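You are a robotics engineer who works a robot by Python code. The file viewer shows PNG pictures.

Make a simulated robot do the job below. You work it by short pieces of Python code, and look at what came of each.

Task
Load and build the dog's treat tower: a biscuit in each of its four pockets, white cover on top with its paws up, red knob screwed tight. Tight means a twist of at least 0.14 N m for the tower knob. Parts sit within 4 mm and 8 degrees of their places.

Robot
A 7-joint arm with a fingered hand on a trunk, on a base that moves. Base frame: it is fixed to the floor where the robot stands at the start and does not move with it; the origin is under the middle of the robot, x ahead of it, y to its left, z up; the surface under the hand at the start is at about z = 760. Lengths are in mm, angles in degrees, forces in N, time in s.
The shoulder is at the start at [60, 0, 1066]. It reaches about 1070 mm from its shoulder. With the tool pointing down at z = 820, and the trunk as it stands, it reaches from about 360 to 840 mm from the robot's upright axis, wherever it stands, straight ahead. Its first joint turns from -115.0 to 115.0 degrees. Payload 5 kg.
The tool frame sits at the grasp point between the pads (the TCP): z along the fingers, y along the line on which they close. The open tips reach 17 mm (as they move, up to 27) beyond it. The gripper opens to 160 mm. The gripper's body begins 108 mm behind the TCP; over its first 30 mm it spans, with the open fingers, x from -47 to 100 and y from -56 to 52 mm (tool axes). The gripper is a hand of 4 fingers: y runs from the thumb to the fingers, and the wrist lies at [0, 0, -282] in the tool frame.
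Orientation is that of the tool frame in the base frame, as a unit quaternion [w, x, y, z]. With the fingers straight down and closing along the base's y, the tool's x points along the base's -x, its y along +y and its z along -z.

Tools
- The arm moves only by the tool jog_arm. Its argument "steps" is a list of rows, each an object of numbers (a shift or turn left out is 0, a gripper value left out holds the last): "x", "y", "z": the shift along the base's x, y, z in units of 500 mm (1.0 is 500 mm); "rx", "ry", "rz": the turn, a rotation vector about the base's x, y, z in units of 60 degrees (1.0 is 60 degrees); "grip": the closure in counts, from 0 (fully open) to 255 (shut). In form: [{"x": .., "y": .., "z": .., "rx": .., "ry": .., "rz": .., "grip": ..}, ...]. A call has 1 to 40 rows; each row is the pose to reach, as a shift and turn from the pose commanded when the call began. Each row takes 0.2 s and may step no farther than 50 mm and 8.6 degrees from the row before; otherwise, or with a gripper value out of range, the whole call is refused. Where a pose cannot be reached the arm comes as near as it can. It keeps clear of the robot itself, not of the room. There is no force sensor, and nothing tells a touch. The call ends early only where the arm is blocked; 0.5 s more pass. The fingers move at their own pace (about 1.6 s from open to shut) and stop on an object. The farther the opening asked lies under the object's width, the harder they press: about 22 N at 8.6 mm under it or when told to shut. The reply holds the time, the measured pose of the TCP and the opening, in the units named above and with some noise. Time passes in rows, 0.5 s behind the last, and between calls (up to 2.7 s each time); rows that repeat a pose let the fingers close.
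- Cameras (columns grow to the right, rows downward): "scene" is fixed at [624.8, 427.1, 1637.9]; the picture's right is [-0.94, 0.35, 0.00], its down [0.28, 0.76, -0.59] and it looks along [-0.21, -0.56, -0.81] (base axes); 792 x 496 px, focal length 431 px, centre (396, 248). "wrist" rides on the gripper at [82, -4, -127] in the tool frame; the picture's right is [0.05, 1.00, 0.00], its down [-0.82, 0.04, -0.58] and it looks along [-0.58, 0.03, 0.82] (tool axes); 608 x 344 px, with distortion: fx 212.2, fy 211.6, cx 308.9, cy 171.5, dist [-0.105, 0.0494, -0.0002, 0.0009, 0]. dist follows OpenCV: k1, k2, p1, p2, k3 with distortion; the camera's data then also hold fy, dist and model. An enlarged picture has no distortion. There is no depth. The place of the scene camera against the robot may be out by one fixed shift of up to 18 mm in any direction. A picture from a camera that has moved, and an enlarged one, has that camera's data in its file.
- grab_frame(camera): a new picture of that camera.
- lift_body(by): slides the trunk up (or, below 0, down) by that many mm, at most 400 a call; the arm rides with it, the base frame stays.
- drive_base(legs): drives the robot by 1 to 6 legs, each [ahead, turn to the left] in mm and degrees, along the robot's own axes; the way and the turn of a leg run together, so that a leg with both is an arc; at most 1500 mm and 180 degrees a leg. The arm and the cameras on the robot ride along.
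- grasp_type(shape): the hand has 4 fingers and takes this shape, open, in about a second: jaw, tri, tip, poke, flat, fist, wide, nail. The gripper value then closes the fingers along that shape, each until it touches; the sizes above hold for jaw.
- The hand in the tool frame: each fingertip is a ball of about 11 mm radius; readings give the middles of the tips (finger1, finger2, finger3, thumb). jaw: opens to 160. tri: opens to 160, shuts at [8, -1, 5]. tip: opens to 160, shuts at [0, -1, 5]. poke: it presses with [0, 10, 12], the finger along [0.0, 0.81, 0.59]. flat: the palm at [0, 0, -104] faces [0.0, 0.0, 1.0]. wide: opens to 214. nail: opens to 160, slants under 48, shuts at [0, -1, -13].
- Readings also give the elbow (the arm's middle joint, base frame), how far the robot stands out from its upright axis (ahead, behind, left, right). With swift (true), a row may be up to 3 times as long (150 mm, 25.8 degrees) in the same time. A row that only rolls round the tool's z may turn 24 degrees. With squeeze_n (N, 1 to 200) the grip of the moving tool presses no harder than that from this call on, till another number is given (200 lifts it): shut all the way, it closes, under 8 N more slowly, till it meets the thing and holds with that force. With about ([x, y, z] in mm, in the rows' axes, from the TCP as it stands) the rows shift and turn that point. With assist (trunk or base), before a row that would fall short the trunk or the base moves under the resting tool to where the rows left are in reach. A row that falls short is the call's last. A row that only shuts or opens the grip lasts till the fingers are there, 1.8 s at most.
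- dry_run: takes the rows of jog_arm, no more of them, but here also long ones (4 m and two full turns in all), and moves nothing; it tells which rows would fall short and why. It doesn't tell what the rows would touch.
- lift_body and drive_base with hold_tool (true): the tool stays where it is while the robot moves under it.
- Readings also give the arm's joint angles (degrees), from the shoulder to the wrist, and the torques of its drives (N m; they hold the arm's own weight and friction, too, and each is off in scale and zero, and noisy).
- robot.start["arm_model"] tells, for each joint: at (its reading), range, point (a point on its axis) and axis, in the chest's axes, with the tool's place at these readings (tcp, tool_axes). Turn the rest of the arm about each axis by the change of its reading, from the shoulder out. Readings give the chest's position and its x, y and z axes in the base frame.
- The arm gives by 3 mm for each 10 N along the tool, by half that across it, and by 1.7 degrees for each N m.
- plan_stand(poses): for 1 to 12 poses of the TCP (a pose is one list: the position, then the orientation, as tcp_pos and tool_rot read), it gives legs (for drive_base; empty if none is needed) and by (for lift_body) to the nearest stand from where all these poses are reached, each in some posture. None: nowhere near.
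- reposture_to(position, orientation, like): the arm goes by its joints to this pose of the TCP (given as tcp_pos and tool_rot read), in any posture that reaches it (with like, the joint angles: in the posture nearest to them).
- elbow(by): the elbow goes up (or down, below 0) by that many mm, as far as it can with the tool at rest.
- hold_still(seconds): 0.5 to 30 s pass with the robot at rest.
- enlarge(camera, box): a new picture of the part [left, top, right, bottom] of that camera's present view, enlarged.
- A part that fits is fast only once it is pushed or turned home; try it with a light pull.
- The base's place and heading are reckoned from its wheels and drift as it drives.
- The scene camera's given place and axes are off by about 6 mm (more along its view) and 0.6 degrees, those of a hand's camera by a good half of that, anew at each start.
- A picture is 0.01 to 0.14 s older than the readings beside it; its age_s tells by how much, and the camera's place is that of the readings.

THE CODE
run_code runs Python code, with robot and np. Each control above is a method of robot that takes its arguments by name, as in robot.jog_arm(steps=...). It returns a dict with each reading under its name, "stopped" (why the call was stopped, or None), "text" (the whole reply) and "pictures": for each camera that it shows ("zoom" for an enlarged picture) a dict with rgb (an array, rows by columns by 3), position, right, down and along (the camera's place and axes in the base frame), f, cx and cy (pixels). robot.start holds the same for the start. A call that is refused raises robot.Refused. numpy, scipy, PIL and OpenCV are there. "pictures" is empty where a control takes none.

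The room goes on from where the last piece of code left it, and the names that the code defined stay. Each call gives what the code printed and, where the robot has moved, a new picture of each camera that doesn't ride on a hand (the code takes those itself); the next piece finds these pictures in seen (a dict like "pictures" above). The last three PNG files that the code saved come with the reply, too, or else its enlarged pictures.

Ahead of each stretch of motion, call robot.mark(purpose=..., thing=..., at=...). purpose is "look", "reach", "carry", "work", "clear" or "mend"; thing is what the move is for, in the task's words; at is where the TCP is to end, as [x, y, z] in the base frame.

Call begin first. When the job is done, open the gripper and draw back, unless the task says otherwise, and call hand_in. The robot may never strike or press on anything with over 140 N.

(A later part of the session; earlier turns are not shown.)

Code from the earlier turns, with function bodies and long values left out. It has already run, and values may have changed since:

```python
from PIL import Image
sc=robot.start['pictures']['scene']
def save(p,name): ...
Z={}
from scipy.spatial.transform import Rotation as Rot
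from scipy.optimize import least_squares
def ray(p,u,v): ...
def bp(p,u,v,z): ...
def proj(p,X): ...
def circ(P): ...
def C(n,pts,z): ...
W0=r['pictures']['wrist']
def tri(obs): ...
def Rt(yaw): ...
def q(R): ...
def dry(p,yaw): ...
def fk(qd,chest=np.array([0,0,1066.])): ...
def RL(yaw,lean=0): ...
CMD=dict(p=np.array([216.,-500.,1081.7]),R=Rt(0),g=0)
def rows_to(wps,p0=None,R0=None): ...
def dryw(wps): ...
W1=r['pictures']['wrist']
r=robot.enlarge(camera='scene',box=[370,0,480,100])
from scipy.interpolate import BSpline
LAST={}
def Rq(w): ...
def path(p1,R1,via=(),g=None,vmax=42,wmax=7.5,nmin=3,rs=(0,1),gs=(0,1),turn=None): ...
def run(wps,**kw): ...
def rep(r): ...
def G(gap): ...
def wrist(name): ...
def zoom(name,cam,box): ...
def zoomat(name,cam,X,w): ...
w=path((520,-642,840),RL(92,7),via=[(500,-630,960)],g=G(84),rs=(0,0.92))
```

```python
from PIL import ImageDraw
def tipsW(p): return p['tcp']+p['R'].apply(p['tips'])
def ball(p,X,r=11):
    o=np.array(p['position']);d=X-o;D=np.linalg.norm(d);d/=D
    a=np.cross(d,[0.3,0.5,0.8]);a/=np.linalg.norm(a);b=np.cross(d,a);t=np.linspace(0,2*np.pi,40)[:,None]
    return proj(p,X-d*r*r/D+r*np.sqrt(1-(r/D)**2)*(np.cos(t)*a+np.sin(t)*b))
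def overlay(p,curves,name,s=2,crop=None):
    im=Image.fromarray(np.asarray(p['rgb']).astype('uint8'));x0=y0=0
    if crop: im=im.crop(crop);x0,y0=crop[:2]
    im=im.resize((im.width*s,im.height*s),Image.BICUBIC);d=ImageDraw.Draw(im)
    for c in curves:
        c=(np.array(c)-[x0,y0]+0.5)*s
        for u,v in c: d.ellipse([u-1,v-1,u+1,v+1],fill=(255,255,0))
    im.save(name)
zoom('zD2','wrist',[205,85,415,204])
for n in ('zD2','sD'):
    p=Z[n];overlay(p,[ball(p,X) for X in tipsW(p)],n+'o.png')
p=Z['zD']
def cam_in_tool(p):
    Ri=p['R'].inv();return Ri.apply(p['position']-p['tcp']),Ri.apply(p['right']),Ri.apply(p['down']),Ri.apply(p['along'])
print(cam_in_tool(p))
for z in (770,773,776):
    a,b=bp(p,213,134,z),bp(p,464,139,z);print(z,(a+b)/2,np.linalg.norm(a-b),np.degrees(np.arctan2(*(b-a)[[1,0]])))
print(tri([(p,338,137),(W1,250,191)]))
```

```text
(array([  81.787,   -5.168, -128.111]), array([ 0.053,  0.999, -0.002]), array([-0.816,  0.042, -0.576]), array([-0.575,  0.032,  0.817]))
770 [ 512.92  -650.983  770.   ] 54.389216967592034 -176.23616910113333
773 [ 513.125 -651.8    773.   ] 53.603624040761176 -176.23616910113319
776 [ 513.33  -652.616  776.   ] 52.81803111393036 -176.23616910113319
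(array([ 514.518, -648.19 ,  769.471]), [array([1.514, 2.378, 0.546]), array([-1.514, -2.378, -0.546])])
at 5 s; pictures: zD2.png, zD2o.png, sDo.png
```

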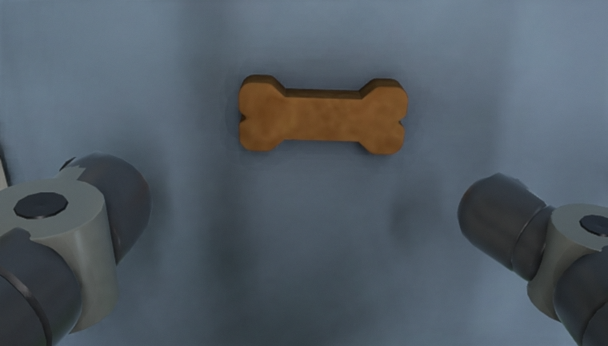

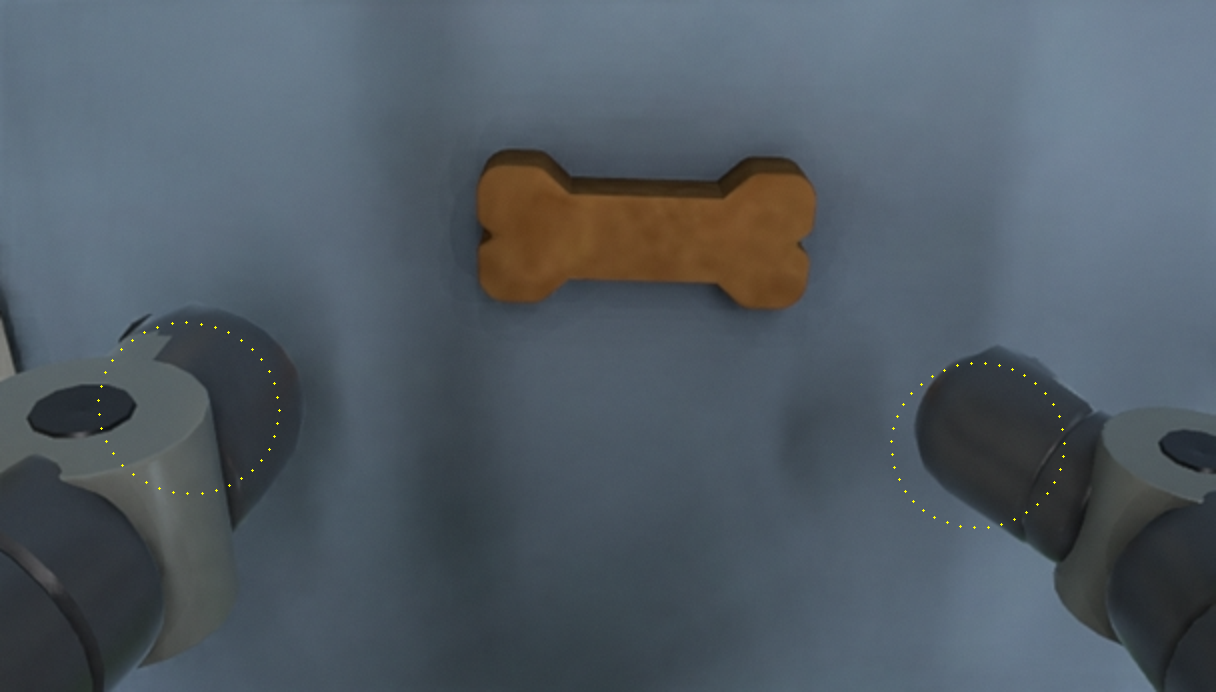

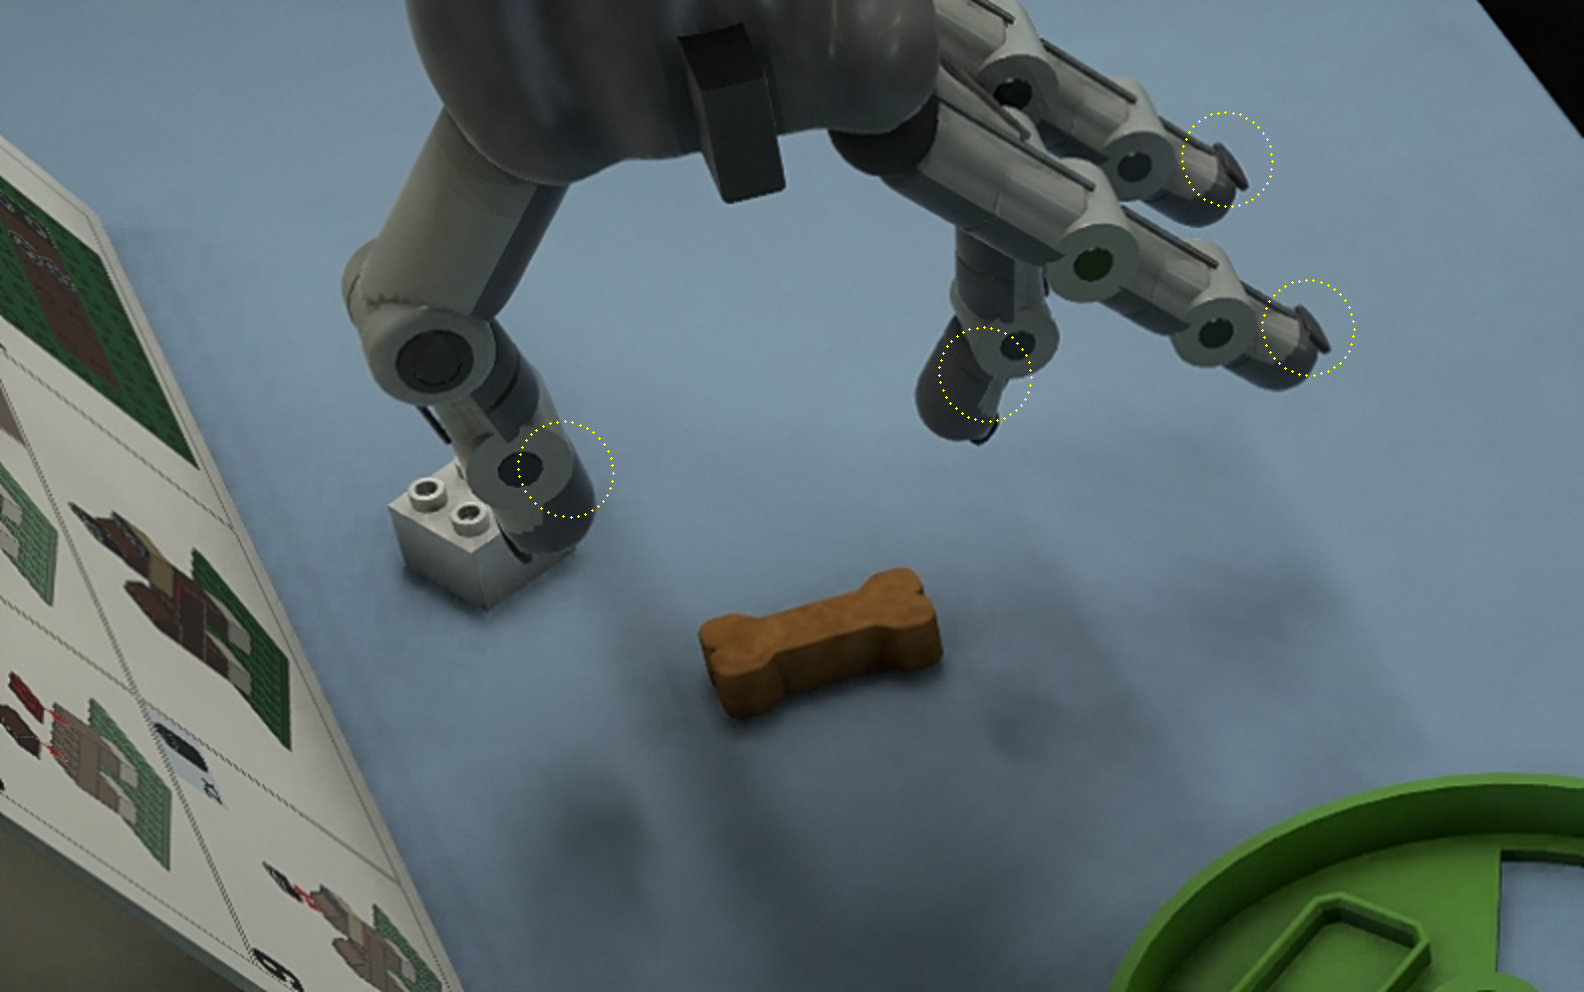

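```python
for p in (W0,W1,Z['wD'],Z['zD'],Z['zD2']): print(p['position'],p['along'],p['right'])
print(LAST['tool_rot'],LAST['tcp_pos'])
print('fk',fk(LAST['joint angles'],np.array([0,0,1066.]))[0])
zoom('zDg','wrist',[305,210,425,305]);zoom('zDb','wrist',[195,0,300,62])
zoom('sD2','scene',[262,100,352,156])
```

```text
[ 134.  -503.3 1208.3] [ 0.575  0.028 -0.818] [-0.052  0.999 -0.003]
[ 134.  -503.3 1208.3] [ 0.575  0.028 -0.818] [-0.052  0.999 -0.003]
[ 527.1 -707.5  977.7] [-0.048  0.47  -0.881] [-0.996 -0.088  0.007]
[ 527.1 -707.5  977.7] [-0.048  0.47  -0.881] [-0.996 -0.088  0.007]
[ 527.1 -707.5  977.7] [-0.048  0.47  -0.881] [-0.996 -0.088  0.007]
[0.042, 0.718, -0.693, 0.044] [519.7, -642.1, 840.6]
fk [ 520.26  -642.005  840.835]
at 5 s; pictures: zDg.png, zDb.png, sD2.png
```

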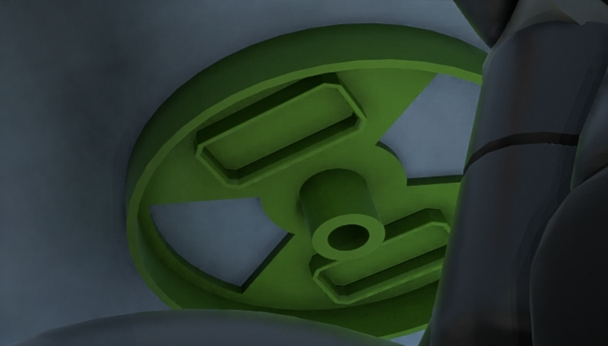

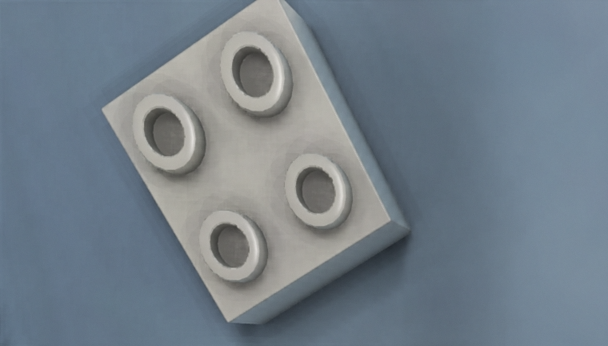

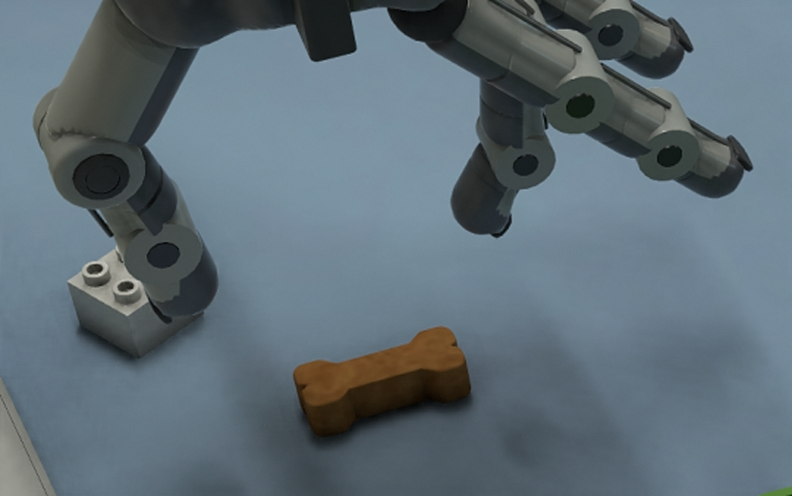

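```python
for n in Z:
    if 'cam' not in Z[n]: Z[n]['cam']='wrist' if n.startswith('w') else 'scene'
W1['cam']='wrist';Z['W1']=W1
CAL=dict(wrist=np.zeros(6),scene=np.zeros(6))
def cal(p,c=None):
    c=CAL[p['cam']] if c is None else c
    M=np.array([p['right'],p['down'],p['along']]).T
    U,_,V=np.linalg.svd(M);M=U@V
    M2=M@Rot.from_rotvec(np.radians(c[3:])).as_matrix()
    o=dict(p);o['position']=np.array(p['position'])+M@c[:3];o['right'],o['down'],o['along']=M2.T
    return o
OBS=[('green','ghub',381,224),('wgreen','ghub',299,207),('zDg','ghub',348.5,237.5),
('knob','knob',403,222),('wknob','knob',336,203),('bis','B',544,120),('wbis','B',319,132),('bis','A',182,207),('wbis','A',255,267),
('bis4','D1',387,292),('zD',"D1",213,134),('bis4','D2',589,236),('zD','D2',464,139),
# brick corners
('bis4','br1',140,195),('zDb','br1',228,322),('bis4','br2',231,133),('zDb','br2',391,220),('bis4','br3',57,150),('zDb','br3',102,109),
('bis4','br2b',246,192),('zDb','br2b',410,230),
# tray window corners (top face)
('green','gw1',390,134),('wgreen','gw1',284,57),('zDg','gw1',437,72),
('green','gw2',319,291),('wgreen','gw2',342,206),('zDg','gw2',293,234),
('green','gw3',218,333),('wgreen','gw3',417,230),('zDg','gw3',242,293),
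('green','gw4',382,316),('wgreen','gw4',299,230),('zDg','gw4',259,198),
]
OBS=[o for o in OBS if not o[1].startswith('gw')]
TIPOBS=[('sD2',3,185,285),('sD2',1,480,206),('sD2',2,714,168),('sD2',0,658,50),('zD2',3,104,198),('zD2',1,497,214)]
def BA(verbose=True):
    names=sorted({o[1] for o in OBS})
    X0=[tri([(Z[o[0]],o[2],o[3]) for o in OBS if o[1]==n])[0] for n in names]
    def res(x,split=False):
        c=dict(wrist=x[:6],scene=x[6:12]);X=x[12:].reshape(-1,3);out=[]
        P={n:cal(Z[n],c[Z[n]['cam']]) for n in {o[0] for o in OBS}|{o[0] for o in TIPOBS}}
        def mm(p,Xw,u,v):
            o,d=ray(p,u,v);e=(Xw-o)-d*((Xw-o)@d);return np.array([e@p['right'],e@p['down']])
        for n,f,u,v in OBS: out.append(mm(P[n],X[names.index(f)],u,v)/0.6)
        for n,i,u,v in TIPOBS: out.append(mm(P[n],tipsW(Z[n])[i],u,v)/1.0)
        if split: return out
        return np.r_[np.concatenate(out),x[:3]/3,x[3:6]/0.35,x[6:9]/11,x[9:12]/0.6]
    s=least_squares(res,np.r_[CAL['wrist'],CAL['scene'],np.ravel(X0)])
    CAL['wrist']=s.x[:6];CAL['scene']=s.x[6:12]
    sd=np.sqrt(np.diag(np.linalg.inv(s.jac.T@s.jac)))
    print(CAL,'sd',sd[:12])
    F={n:s.x[12+3*i:15+3*i] for i,n in enumerate(names)}
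    if verbose:
        for n in F: print(n,F[n])
        for o,e in zip(OBS+TIPOBS,res(s.x,True)):
            if np.abs(e).max()>1: print(o,e)
    return F
F=BA()
```

```text
{'wrist': array([-1.691,  1.287,  0.585, -0.237, -0.294,  0.315]), 'scene': array([ 7.966,  2.572, -5.075,  0.211, -0.258,  0.778])} sd [1.043 0.923 1.228 0.182 0.206 0.231 6.869 6.631 5.245 0.277 0.316 0.179]
A [ 719.01  -255.186  776.719]
B [ 592.438 -246.913  776.036]
D1 [ 541.876 -648.764  777.088]
D2 [ 489.232 -651.713  776.522]
br1 [ 592.248 -702.621  781.975]
br2 [ 565.55  -718.748  781.739]
br2b [ 565.825 -718.77   763.024]
br3 [ 608.528 -729.362  781.142]
ghub [ 404.835 -439.046  789.521]
knob [339.126  39.176 783.621]
('sD2', 3, 185, 285) [-1.173 -1.235]
('sD2', 1, 480, 206) [1.065 0.519]
at 5 s; pictures: none, as the robot has not moved
```

```python
def tcp_for(mid,R,off=(0,-1.8,5.2)): return np.array(mid,float)-R.apply(off)
R=RL(93.2,7)
pt=tcp_for((515.5,-650.2,773.6),R)
w=path(pt,R,via=[pt+[0,0,35]],g=G(78),vmax=18,rs=(0,0.6))
print(pt,len(w),dryw(w))
run(w)
p=zoom('zD3','wrist',[205,115,415,234]);zoomat('sD3','scene',(522,-646,780),80)
p=cal(Z['zD3']);overlay(p,[ball(p,X) for X in tipsW(p)]+[proj(p,[F['D1'],F['D2']])],'o.png')
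```

```text
[ 513.667 -649.668  778.761] 5 every row is in reach
fingertips at the last pose, as now bent (base frame): [[393.0, -685.0, 795.0], [465.0, -653.0, 773.0], [389.0, -625.0, 788.0], [568.0, -647.0, 775.0]]
t 6.9 stopped None tcp [ 514.3 -649.9  779.5] err [ 0.633 -0.232  0.739] rot err [-0.059  0.101 -0.202] gap 77.7
  tips [[30.3, 125.0, -14.5], [0.2, 50.6, 6.0], [-29.9, 124.6, -14.8], [0.4, -50.8, 4.6]] 
  q [42.8, 74.9, -35.5, 37.6, 9.9, 80.1, 90.7] tau [-0.02, -53.07, -3.92, -12.82, -0.36, -0.01, -0.03] chest [0.5, 0.4, 1066.4]
at 7 s; pictures: scene, zD3.png, sD3.png, o.png
```

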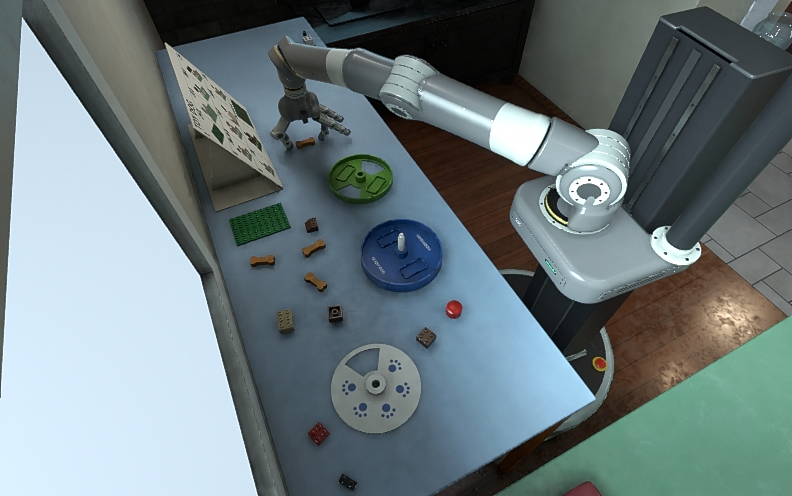

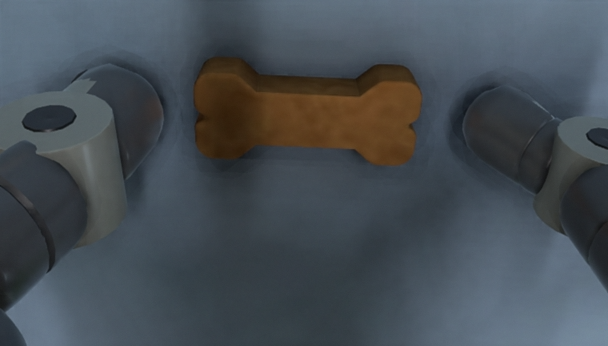

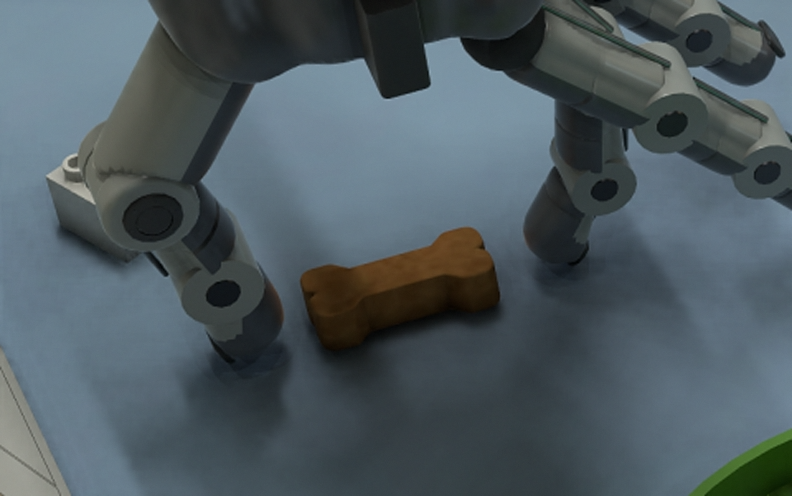

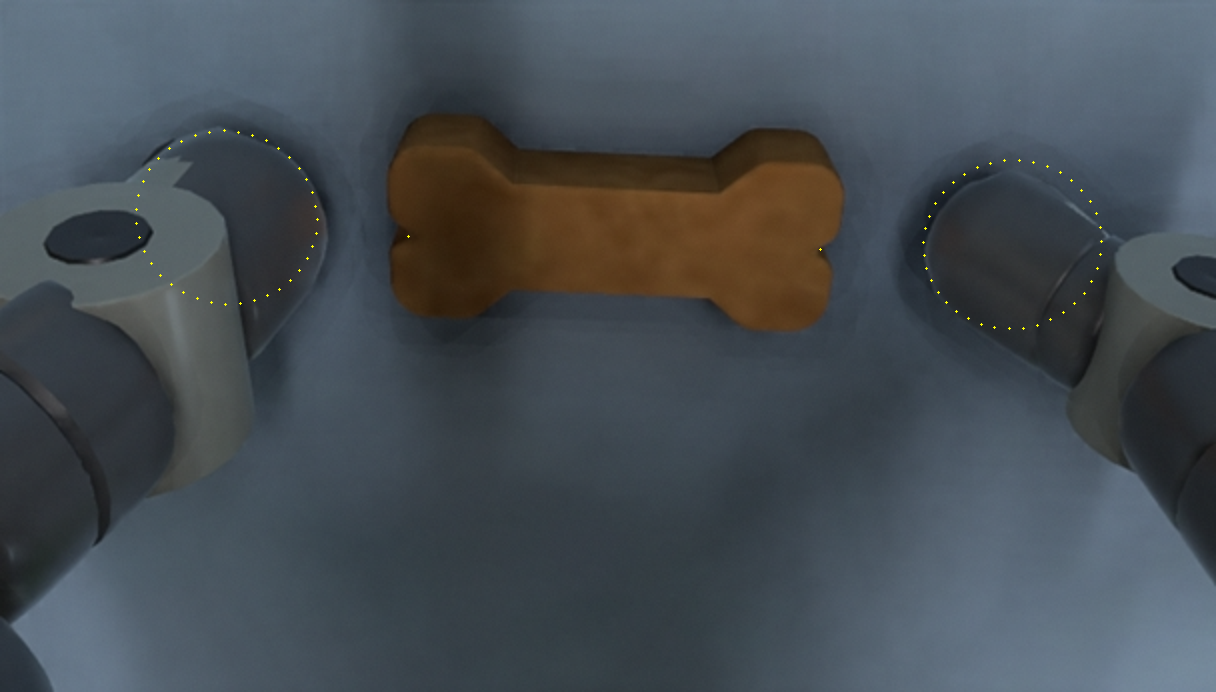

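```python
run([(CMD['p'],CMD['R'],255)],squeeze_n=6)
zoom('zD4','wrist',[205,115,415,234]);zoomat('sD4','scene',(522,-646,780),80)
p=cal(Z['zD4']);overlay(p,[ball(p,X) for X in tipsW(p)]+[proj(p,[F['D1'],F['D2']])],'o.png')
```

```text
t 8.4 stopped None tcp [ 514.3 -650.1  779.6] err [ 0.633 -0.432  0.839] rot err [-0.059  0.101 -0.202] gap 54.6
  tips [[30.5, 121.9, -12.2], [0.1, 38.0, 6.2], [-30.2, 120.8, -11.5], [-0.3, -38.9, 3.9]] 
  q [42.8, 74.9, -35.5, 37.6, 9.9, 80.1, 90.7] tau [-0.2, -53.49, -3.44, -12.12, -0.19, -0.22, -0.17] chest [0.5, 0.4, 1066.3]
at 8 s; pictures: scene, zD4.png, sD4.png, o.png
```

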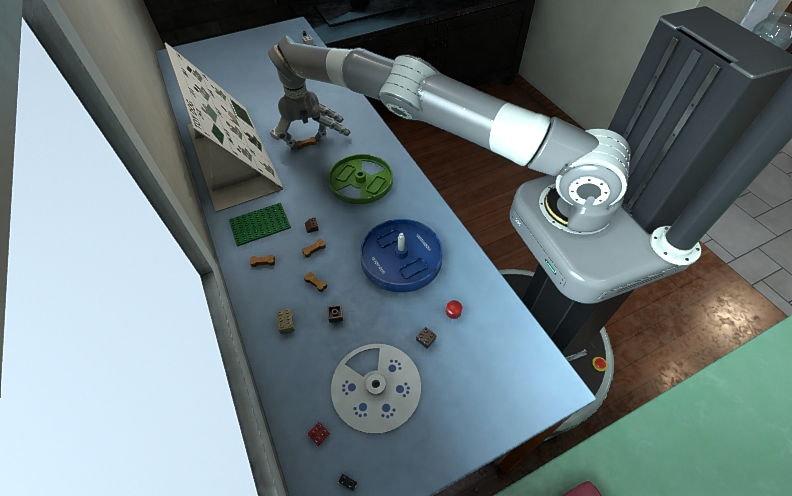

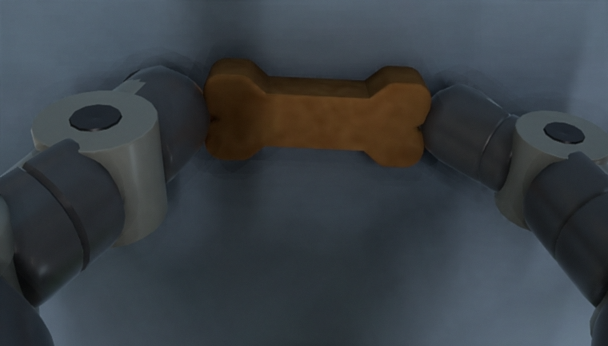

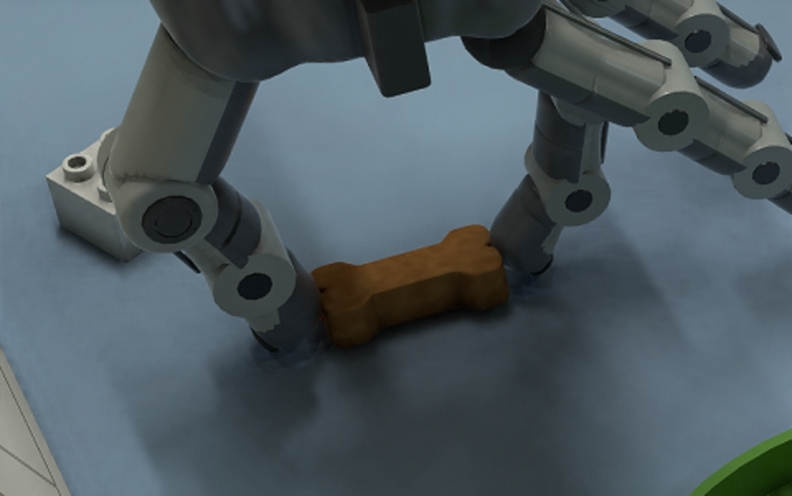

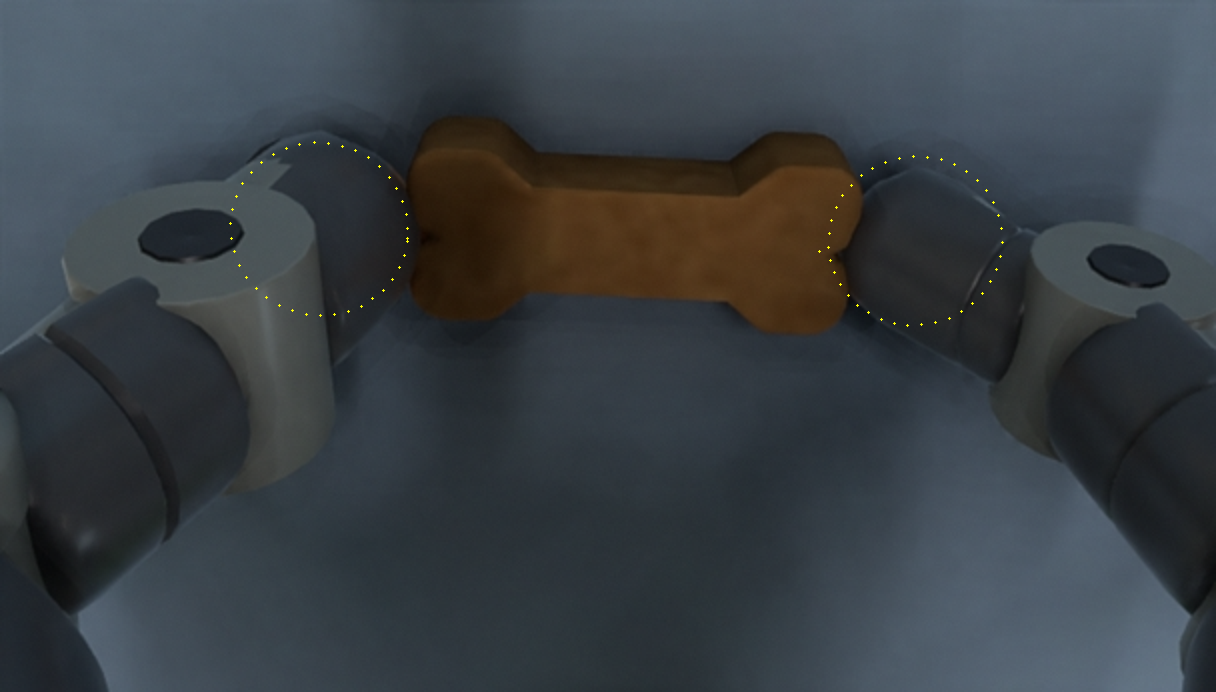

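```python
zoom('sG1','scene',[328,156,366,184]);zoom('sG2','scene',[360,170,398,198])
overlay(Z['zDg'],[],'o.png',s=4,crop=(180,60,460,310))
```

```text
at 8 s; pictures: sG1.png, sG2.png, o.png
```

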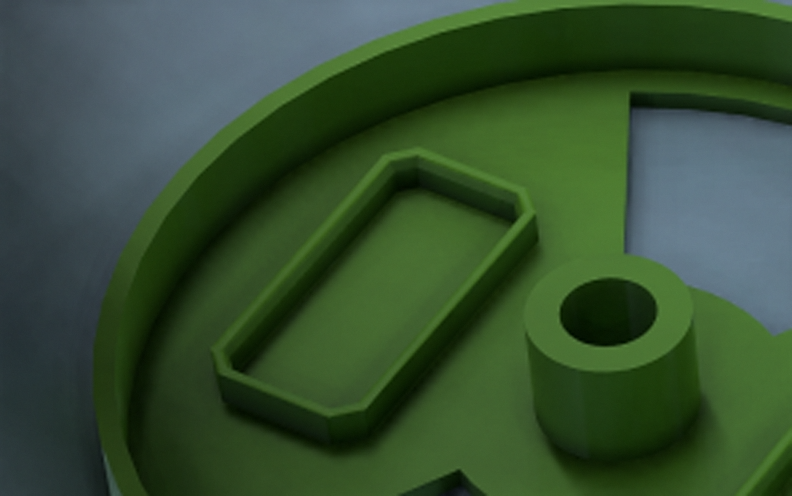

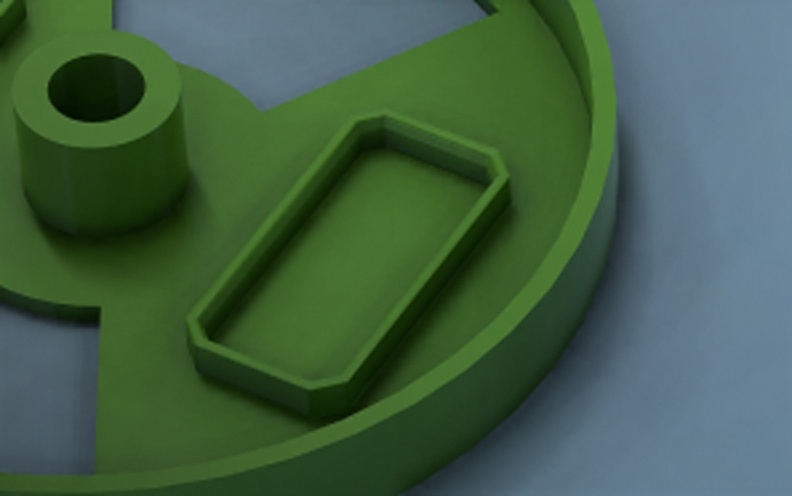

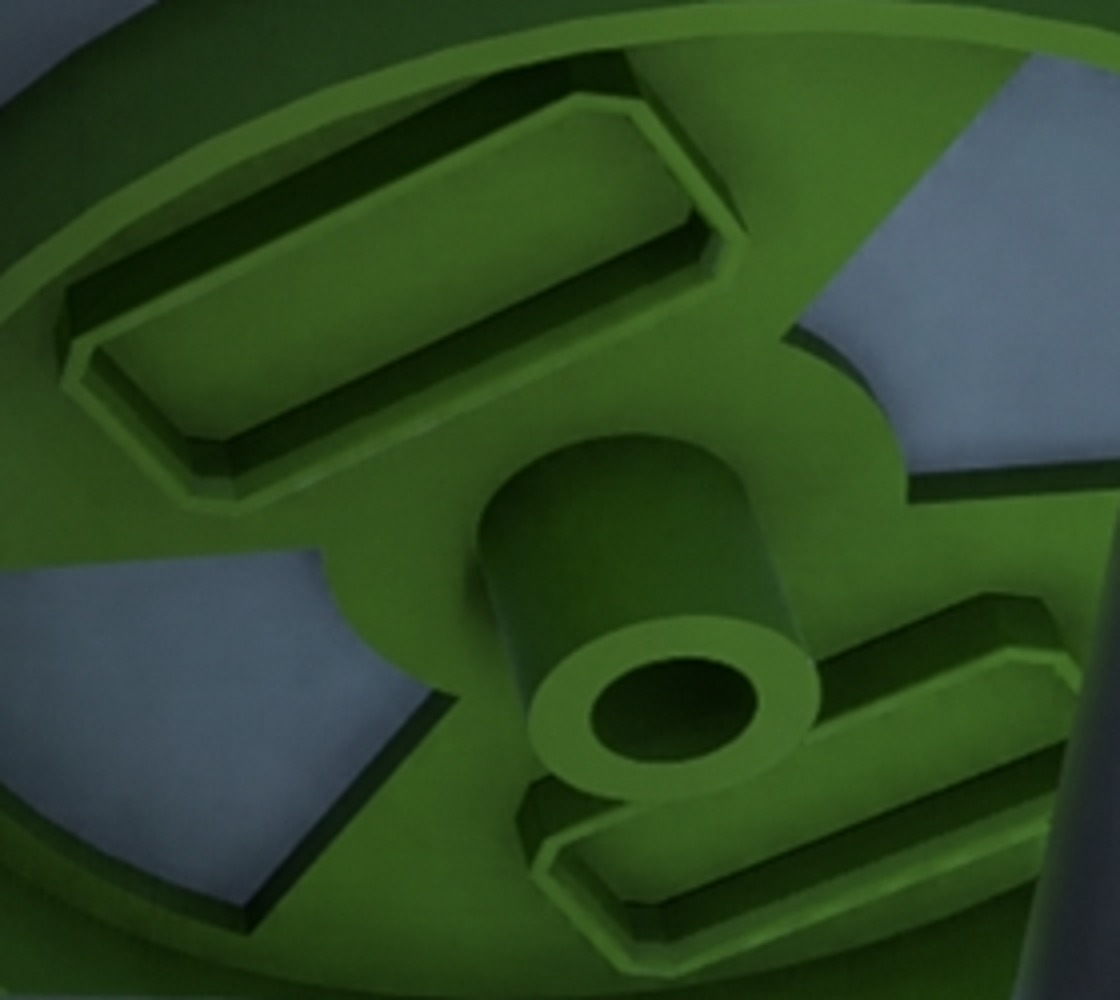

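```python
s1=[(387,155),(418,148),(526,189),(537,213),(364,409),(330,417),(219,374),(211,350)]
w1=[(578,93),(642,101),(746,236),(722,284),(237,515),(185,510),(61,385),(75,342)]
for i,(a,b) in enumerate(zip(s1,w1)):
    OBS+=[('sG1',f'g1{i}',*a),('zDg',f'g1{i}',180+b[0]/4,60+b[1]/4)]
for n,s,a,b in [('wa','sG1',(459,469),(321,548)),('wb','sG2',(101,307),(459,698)),('wc','sG2',(262,108),(907,503))]:
    OBS+=[(s,n,*a),('zDg',n,180+b[0]/4,60+b[1]/4)]
OBS+=[('zD3','D1',204,118),('zD3','D2',410,125)]
TIPOBS+=[('zD3',3,116,109),('zD3',1,502,125)]
F=BA()
def pocket(P):
    P=np.array(P);c=P.mean(0);d=(P[[0,1,2,3]].mean(0)-P[[4,5,6,7]].mean(0))
    d=(P[0]-P[7])+(P[3]-P[4]);a=np.arctan2(d[1],d[0]);u=np.array([np.cos(a),np.sin(a)]);v=np.array([-u[1],u[0]])
    return c,np.degrees(a)%180,(P[:,:2]-c[:2])@u,(P[:,:2]-c[:2])@v
print(pocket([F[f'g1{i}'] for i in range(8)]))
zt=np.mean([F[f'g1{i}'][2] for i in range(8)])
s2=[(354,118),(386,110),(498,151),(510,175),(347,382),(311,391),(194,345),(186,320)]
print(pocket([bp(cal(Z['sG2']),u,v,zt) for u,v in s2]))
p=cal(Z['zD4'])
for z in (776,777):
  a,b=bp(p,220,119,z),bp(p,418,128,z);print(Z['zD4']['R'].inv().apply((a+b)/2-Z['zD4']['tcp']),np.linalg.norm(a-b),np.degrees(np.arctan2(*(a-b)[[1,0]])))
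p=cal(Z['zD3']);print([bp(p,u,v,776.5) for u,v in [(194,98),(421,103),(220,72),(220,158),(390,81),(390,166),(300,93),(300,147)]])
```

```text
{'wrist': array([-1.743,  1.176,  0.447, -0.205, -0.295,  0.326]), 'scene': array([10.571,  1.718, -3.559,  0.198, -0.37 ,  0.742])} sd [0.82  0.718 0.927 0.161 0.174 0.21  6.204 6.381 4.79  0.268 0.288 0.169]
A [ 718.193 -255.469  776.74 ]
B [ 591.68  -247.198  776.166]
D1 [ 541.877 -649.003  777.079]
D2 [ 489.245 -651.879  776.572]
br1 [ 592.268 -702.873  781.952]
br2 [ 565.592 -719.019  781.682]
br2b [ 565.878 -719.057  762.962]
br3 [ 608.57  -729.623  781.106]
g10 [ 426.26  -508.922  773.865]
g11 [ 420.215 -508.585  774.017]
g12 [ 405.164 -491.046  773.807]
g13 [ 405.497 -484.077  773.84 ]
g14 [ 449.152 -446.84   774.507]
g15 [ 455.076 -447.267  774.455]
g16 [ 470.623 -465.063  774.233]
g17 [ 470.183 -471.495  774.214]
ghub [ 404.621 -439.18   789.443]
knob [338.417  38.585 784.162]
wa [ 436.326 -433.319  767.587]
wb [ 415.62  -408.696  767.634]
wc [ 373.294 -445.468  767.676]
('sD2', 3, 185, 285) [-1.328 -1.105]
('sD2', 1, 480, 206) [1.007 0.621]
(array([ 437.771, -477.912,  774.117]), np.float64(40.448599341519156), array([ 28.878,  33.259,  33.335,  28.56 , -28.819, -33.05 , -33.336, -28.827]), array([ 16.13 ,  11.952, -11.159, -16.247, -16.262, -12.094,  11.535,  16.145]))
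(array([ 372.039, -400.26 ,  774.117]), np.float64(40.20510754648572), array([ 28.26 ,  32.724,  33.224,  29.01 , -28.218, -33.019, -33.234, -28.746]), array([ 15.737,  11.73 , -11.081, -15.958, -16.27 , -11.881,  11.675,  16.049]))
[-0.712  1.985  3.543] 51.165451889276774 2.5710626378593595
[-0.137  1.926  2.606] 50.79933091639375 2.571062637859571
[array([ 544.567, -653.976,  776.5  ]), array([ 487.563, -658.035,  776.5  ]), array([ 538.307, -661.449,  776.5  ]), array([ 537.527, -637.533,  776.5  ]), array([ 496.354, -663.102,  776.5  ]), array([ 492.308, -639.367,  776.5  ]), array([ 518.239, -657.827,  776.5  ]), array([ 516.779, -642.768,  776.5  ])]
at 8 s; pictures: none, as the robot has not moved
```

```python
Rg=RL(130.8,7);inh=np.array([-0.4,1.95,3.1])
pl=np.array([437.8,-477.9,786.8])-Rg.apply(inh)
robot.mark(purpose='carry',thing='biscuit',at=[float(v) for v in pl])
p0=CMD['p']
w=path(pl+[0,0,38],Rg,via=[p0+[0,0,75],pl+[10,-20,80]],vmax=30,rs=(0.15,0.9))
print(len(w),dryw(w))
run(w)
zoom('zG1','wrist',[205,70,415,189+10]);zoomat('sG1h','scene',(437,-478,790),70)
```

```text
11 every row is in reach
fingertips at the last pose, as now bent (base frame): [[366.0, -577.0, 843.0], [411.0, -502.0, 822.0], [327.0, -532.0, 836.0], [469.0, -452.0, 824.0]]
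t 11.1 stopped None tcp [ 439.5 -477.6  828. ] err [ 0.211 -0.96   0.074] rot err [0.003 0.192 0.17 ] gap 54.0
  tips [[30.2, 95.4, 3.9], [0.1, 38.0, 6.2], [-30.0, 94.7, 4.7], [-0.3, -38.9, 3.9]] 
  q [31.9, 39.9, -26.3, 96.9, 12.7, 48.7, 56.2] tau [0.26, -38.41, -3.74, -13.22, -0.19, -0.18, 0.06] chest [0.7, 0.6, 1066.3]
at 11 s; pictures: scene, zG1.png, sG1h.png
```

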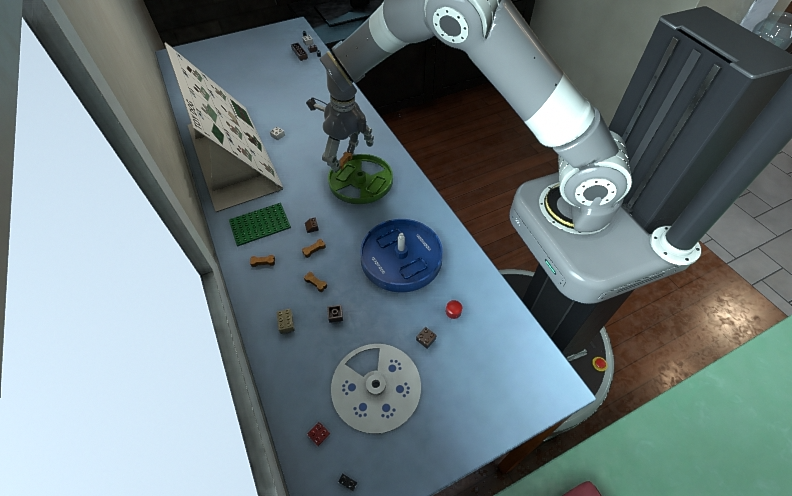

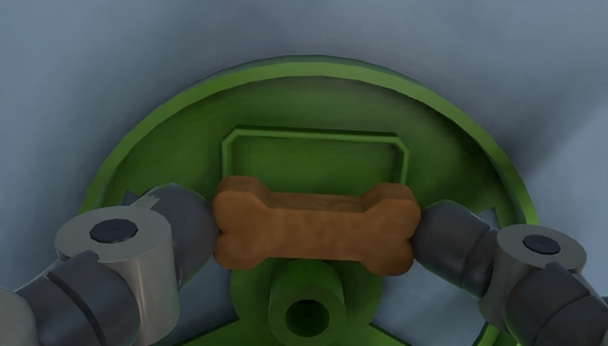

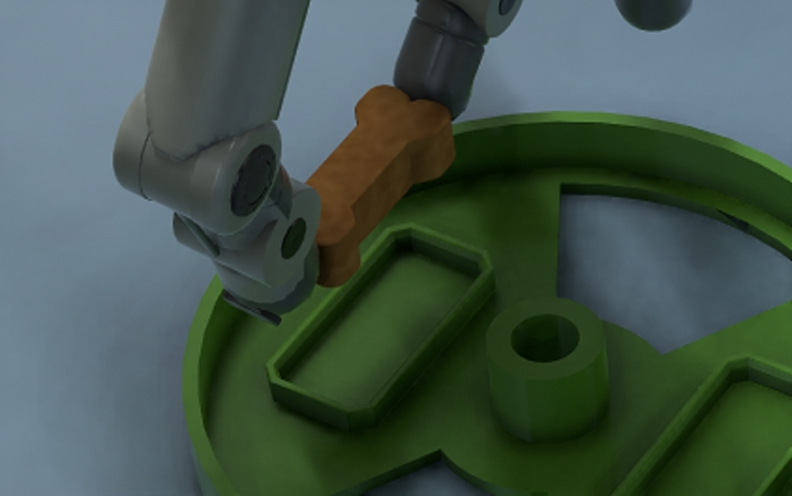

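```python
def octo(c,a,L=33.3,W=16.2,ch=4.6,n=6):
    u=np.array([np.cos(np.radians(a)),np.sin(np.radians(a)),0]);v=np.array([-u[1],u[0],0])
    K=[(L-ch,W),(L,W-ch),(L,-W+ch),(L-ch,-W),(-L+ch,-W),(-L,-W+ch),(-L,W-ch),(-L+ch,W)]
    K=np.array([np.array(c)+x*u+y*v for x,y in K])
    return np.concatenate([np.linspace(K[i],K[(i+1)%8],n if i%2 else 1,endpoint=False) for i in range(8)])
def bisW(p,inh,R=None):
    c=p['tcp']+p['R'].apply(inh);y=p['R'].apply([0,1,0]);return np.array([c-25.6*y,c,c+25.6*y])
p=cal(Z['zG1']);overlay(p,[proj(p,octo((437.8,-477.9,774.1),40.4)),proj(p,bisW(p,inh)),proj(p,F['ghub'])],'o.png',s=4,crop=(170,100,470,346))
p=cal(Z['sG1h']);overlay(p,[proj(p,octo((437.8,-477.9,774.1),40.4)),proj(p,bisW(p,inh)),proj(p,F['ghub'])],'o2.png',s=2,crop=(200,50,650,450))
print(cam_in_tool(Z['zG1'])[0],cam_in_tool(Z['zD3'])[0],cam_in_tool(Z['zD4'])[0])
```

```text
[  81.924   -4.68  -126.418] [  81.062   -4.769 -127.016] [  81.052   -4.57  -127.016]
at 11 s; pictures: o.png, o2.png
```

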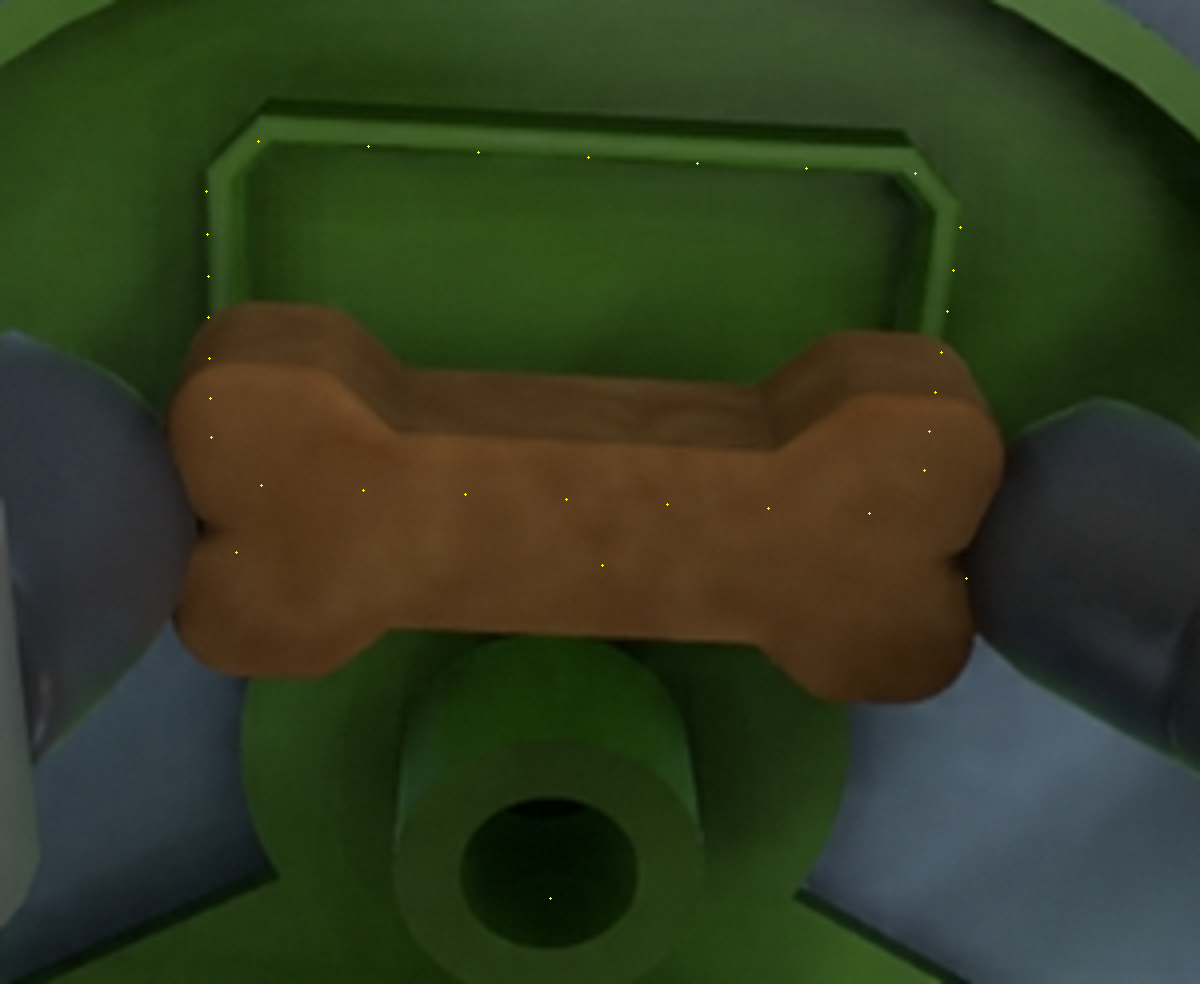

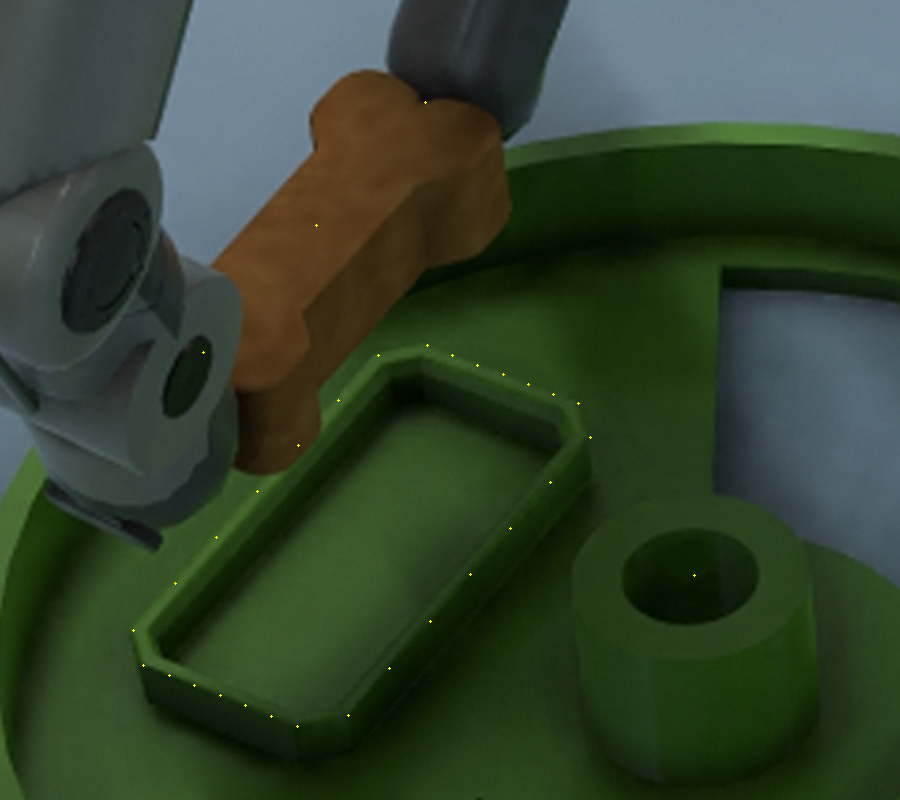

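```python
HEp=np.array([81.7,-4.2,-127.]);_M=np.array([[0.0525,0.9986,-0.0025],[-0.816,0.043,-0.576],[-0.575,0.030,0.8177]]).T
_U,_,_V=np.linalg.svd(_M);HER=_U@_V
STOP={}
def addstop(name,cp,cR,tp,tR,pw):
    # mean of commanded, read and camera-derived tool poses
    Mc=np.array([pw['right'],pw['down'],pw['along']]).T;Rc=Rot.from_matrix(Mc@HER.T)
    R=Rot.concatenate([cR,tR,Rc]).mean()
    ps=np.array([cp,tp,np.array(pw['position'])-R.apply(HEp)])
    STOP[name]=dict(p=ps.mean(0),R=R,d=np.zeros(6),cp=np.array(cp),cR=cR);return ps-ps.mean(0)
print(addstop(0,[216,-500,1081.7],Rt(0),[216,-500.5,1081.7],Rt(0),W0))
print(addstop(1,[520,-642,840],RL(92,7),Z['zD']['tcp'],Z['zD']['R'],Z['zD']))
print(addstop(2,[513.667,-649.668,778.761],RL(93.2,7),Z['zD3']['tcp'],Z['zD3']['R'],Z['zD3']))
print(addstop(3,CMD['p'],CMD['R'],Z['zG1']['tcp'],Z['zG1']['R'],Z['zG1']))
for n in ('wgreen','wbis','wknob','W1'): Z[n]['stop']=0
for n in ('wD','zD','sD','zD2','zDg','zDb','sD2'): Z[n]['stop']=1
for n in ('zD3','sD3','zD4','sD4'): Z[n]['stop']=2
for n in ('zG1','sG1h'): Z[n]['stop']=3
CUR=[3]
def newstop():
    CUR[0]+=1;pw=robot.grab_frame(camera='wrist')['pictures']['wrist']
    addstop(CUR[0],CMD['p'],CMD['R'],np.array(LAST['tcp_pos']),Rq(LAST['tool_rot']),pw)
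_zoom=zoom
def zoom(name,cam,box):
    p=_zoom(name,cam,box);p['stop']=CUR[0];return p
def pose(s,d=None):
    S=STOP[s];d=S['d'] if d is None else d
    return S['p']+d[:3],Rot.from_rotvec(np.radians(d[3:]))*S['R']
_cal=cal
def cal(p,c=None,d=None):
    if p['cam']=='wrist':
        tp,R=pose(p['stop'],d);p=dict(p);p['position']=tp+R.apply(HEp);p['right'],p['down'],p['along']=(R.as_matrix()@HER).T
    return _cal(p,c)
def tipsW(p,d=None):
    tp,R=pose(p['stop'],d);return tp+R.apply(p['tips'])
def BA(show=()):
    names=sorted({o[1] for o in OBS});ix={n:i for i,n in enumerate(names)}
    X0=[tri([(cal(Z[o[0]]),o[2],o[3]) for o in OBS if o[1]==n])[0] for n in names]
    pics={o[0] for o in OBS}|{o[0] for o in TIPOBS}
    ss=sorted({Z[n]['stop'] for n in pics if 'stop' in Z[n]});ns=len(ss);k=12+6*ns
    loc={}
    for o in OBS+TIPOBS:
        p=Z[o[0]];oo,d=ray(p,o[2],o[3]);loc[o]=np.array([d@p['right'],d@p['down']])/(d@p['along'])
    def res(x,split=False):
        c=dict(wrist=x[:6],scene=x[6:12]);D={s:x[12+6*i:18+6*i] for i,s in enumerate(ss)};X=x[k:].reshape(-1,3);out=[]
        P={n:cal(Z[n],c[Z[n]['cam']],D.get(Z[n].get('stop'))) for n in pics}
        def mm(p,Xw,l):
            d=p['along']+l[0]*p['right']+l[1]*p['down'];d=d/np.linalg.norm(d);e=Xw-p['position'];e=e-d*(e@d);return np.array([e@p['right'],e@p['down']])
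        for o in OBS: out.append(mm(P[o[0]],X[ix[o[1]]],loc[o])/0.4)
        for o in TIPOBS: out.append(mm(P[o[0]],tipsW(Z[o[0]],D[Z[o[0]]['stop']])[o[1]],loc[o])/1.0)
        if split: return out
        return np.r_[np.concatenate(out),x[:3]/3,x[3:6]/0.35,x[6:9]/11,x[9:12]/0.6,(x[12:k].reshape(-1,6)/[.5,.5,.5,.12,.12,.12]).ravel()]
    s=least_squares(res,np.r_[CAL['wrist'],CAL['scene'],np.ravel([STOP[i]['d'] for i in ss]),np.ravel(X0)],loss='soft_l1',f_scale=2)
    CAL['wrist']=s.x[:6];CAL['scene']=s.x[6:12]
    for i,n in enumerate(ss): STOP[n]['d']=s.x[12+6*i:18+6*i]
    print(CAL,'cost',s.cost,len(s.fun)-len(s.x))
    F={n:s.x[k+3*i:k+3+3*i] for i,n in enumerate(names)}
    for n in F:
        if any(n.startswith(t) for t in show): print(n,F[n])
    for o,e in zip(OBS+TIPOBS,res(s.x,True)):
        if np.abs(e).max()>1.8: print('  resid',o,e)
    print('  stop d',STOP[ss[-1]]['d'])
    return F
cz=lambda u,v:(170+u/4,100+v/4)
OBS+=[('zG1','g10',*cz(920,149)),('zG1','g11',*cz(960,206)),('zG1','g16',*cz(209,171)),('zG1','g17',*cz(261,116)),('zG1','ghub',*cz(549,872)),('zG1','wb',*cz(277,879)),('zG1','wc',*cz(795,897))]
OBS+=[('sG1','ghub',608.5,312),('sG2','ghub',96.5,88),('zG1','h2',*cz(945,562)),('sG1h','h2',200+420/2,50+103/2)]
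F=BA(('g1','w','D','h','ghub','br'))
print(pocket([F[f'g1{i}'] for i in range(8)]))
tp,R=pose(3);print('h2 in tool',R.inv().apply(F['h2']-tp))
p=cal(Z['zD4']);tp2,R2=pose(2);zt=(F['D1'][2]+F['D2'][2])/2
a,b=bp(p,220,119,zt),bp(p,418,128,zt);print(R2.inv().apply([a-tp2,b-tp2]))
```

```text
[[ 0.101 -0.071  0.136]
 [ 0.101 -0.571  0.136]
 [-0.201  0.642 -0.272]]
[[-0.102  0.047 -0.768]
 [-0.402 -0.053 -0.168]
 [ 0.504  0.005  0.937]]
[[-0.603 -0.13  -0.502]
 [ 0.03  -0.362  0.237]
 [ 0.573  0.493  0.265]]
[[-0.435  0.539  0.148]
 [-0.224 -0.42   0.223]
 [ 0.659 -0.119 -0.371]]
{'wrist': array([-2.312,  2.142, -0.142, -0.137, -0.365,  0.235]), 'scene': array([10.336, -0.494, -2.504,  0.121, -0.393,  0.751])} cost 8.907323053576697 62
D1 [ 542.194 -649.01   777.361]
D2 [ 489.587 -651.932  776.793]
br1 [ 592.525 -702.764  782.234]
br2 [ 565.879 -718.886  781.936]
br2b [ 566.183 -718.947  763.21 ]
br3 [ 608.828 -729.508  781.355]
g10 [ 426.811 -509.456  774.026]
g11 [ 420.67  -508.829  774.226]
g12 [ 405.718 -491.438  773.956]
g13 [ 406.043 -484.494  773.985]
g14 [ 449.624 -447.371  774.662]
g15 [ 455.539 -447.795  774.617]
g16 [ 471.022 -465.499  774.438]
g17 [ 470.656 -472.113  774.372]
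ghub [ 405.324 -439.816  789.436]
h2 [ 420.1   -494.644  826.233]
wa [ 436.822 -433.876  767.724]
wb [ 416.148 -409.243  767.765]
wc [ 373.88  -445.911  767.793]
  stop d [-0.022  0.238  0.044  0.012 -0.004  0.014]
(array([ 438.26 , -478.374,  774.285]), np.float64(40.42319887211028), array([ 28.87 ,  33.139,  33.245,  28.495, -28.754, -32.982, -33.29 , -28.722]), array([ 16.238,  11.779, -11.157, -16.232, -16.234, -12.075,  11.442,  16.239]))
h2 in tool [ 0.369 26.405  1.659]
[[  0.567 -23.763   2.231]
 [  0.229  27.148   2.239]]
at 11 s; pictures: none, as the robot has not moved
```

```python
inh=np.array([0.4,1.4,2.0])
tp,Rm=pose(3);off=tp-CMD['p'];print(off)
pl=np.array([438.3,-478.4,787.2])-Rg.apply(inh)-off*0.7
g=G(47)
run([(pl+[0,0,z],Rg,g) for z in (34,28,22)],squeeze_n=6)
t=np.array(LAST['fingertips'])
if t[0,1]>112 and t[2,1]>112 and LAST['finger_gap']>52:
    run(path(pl,Rg,vmax=8))
newstop()
zoom('zG1b','wrist',[205,105,415,224]);zoomat('sG1b','scene',(437,-478,790),70)
```

```text
[ 0.413 -0.302 -0.104]
t 12.0 stopped None tcp [ 439.6 -476.3  810.3] err [ 0.948  0.489 -0.909] rot err [0.009 0.189 0.066] gap 54.0
  tips [[30.2, 95.4, 3.9], [0.1, 38.0, 6.2], [-30.0, 94.7, 4.7], [-0.3, -38.9, 3.9]] 
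  q [32.5, 41.4, -25.6, 97.1, 14.1, 46.9, 56.0] tau [-0.42, -40.06, -3.09, -12.73, -0.1, -0.17, 0.04] chest [0.6, 0.5, 1066.3]
at 12 s; pictures: scene, zG1b.png, sG1b.png
```

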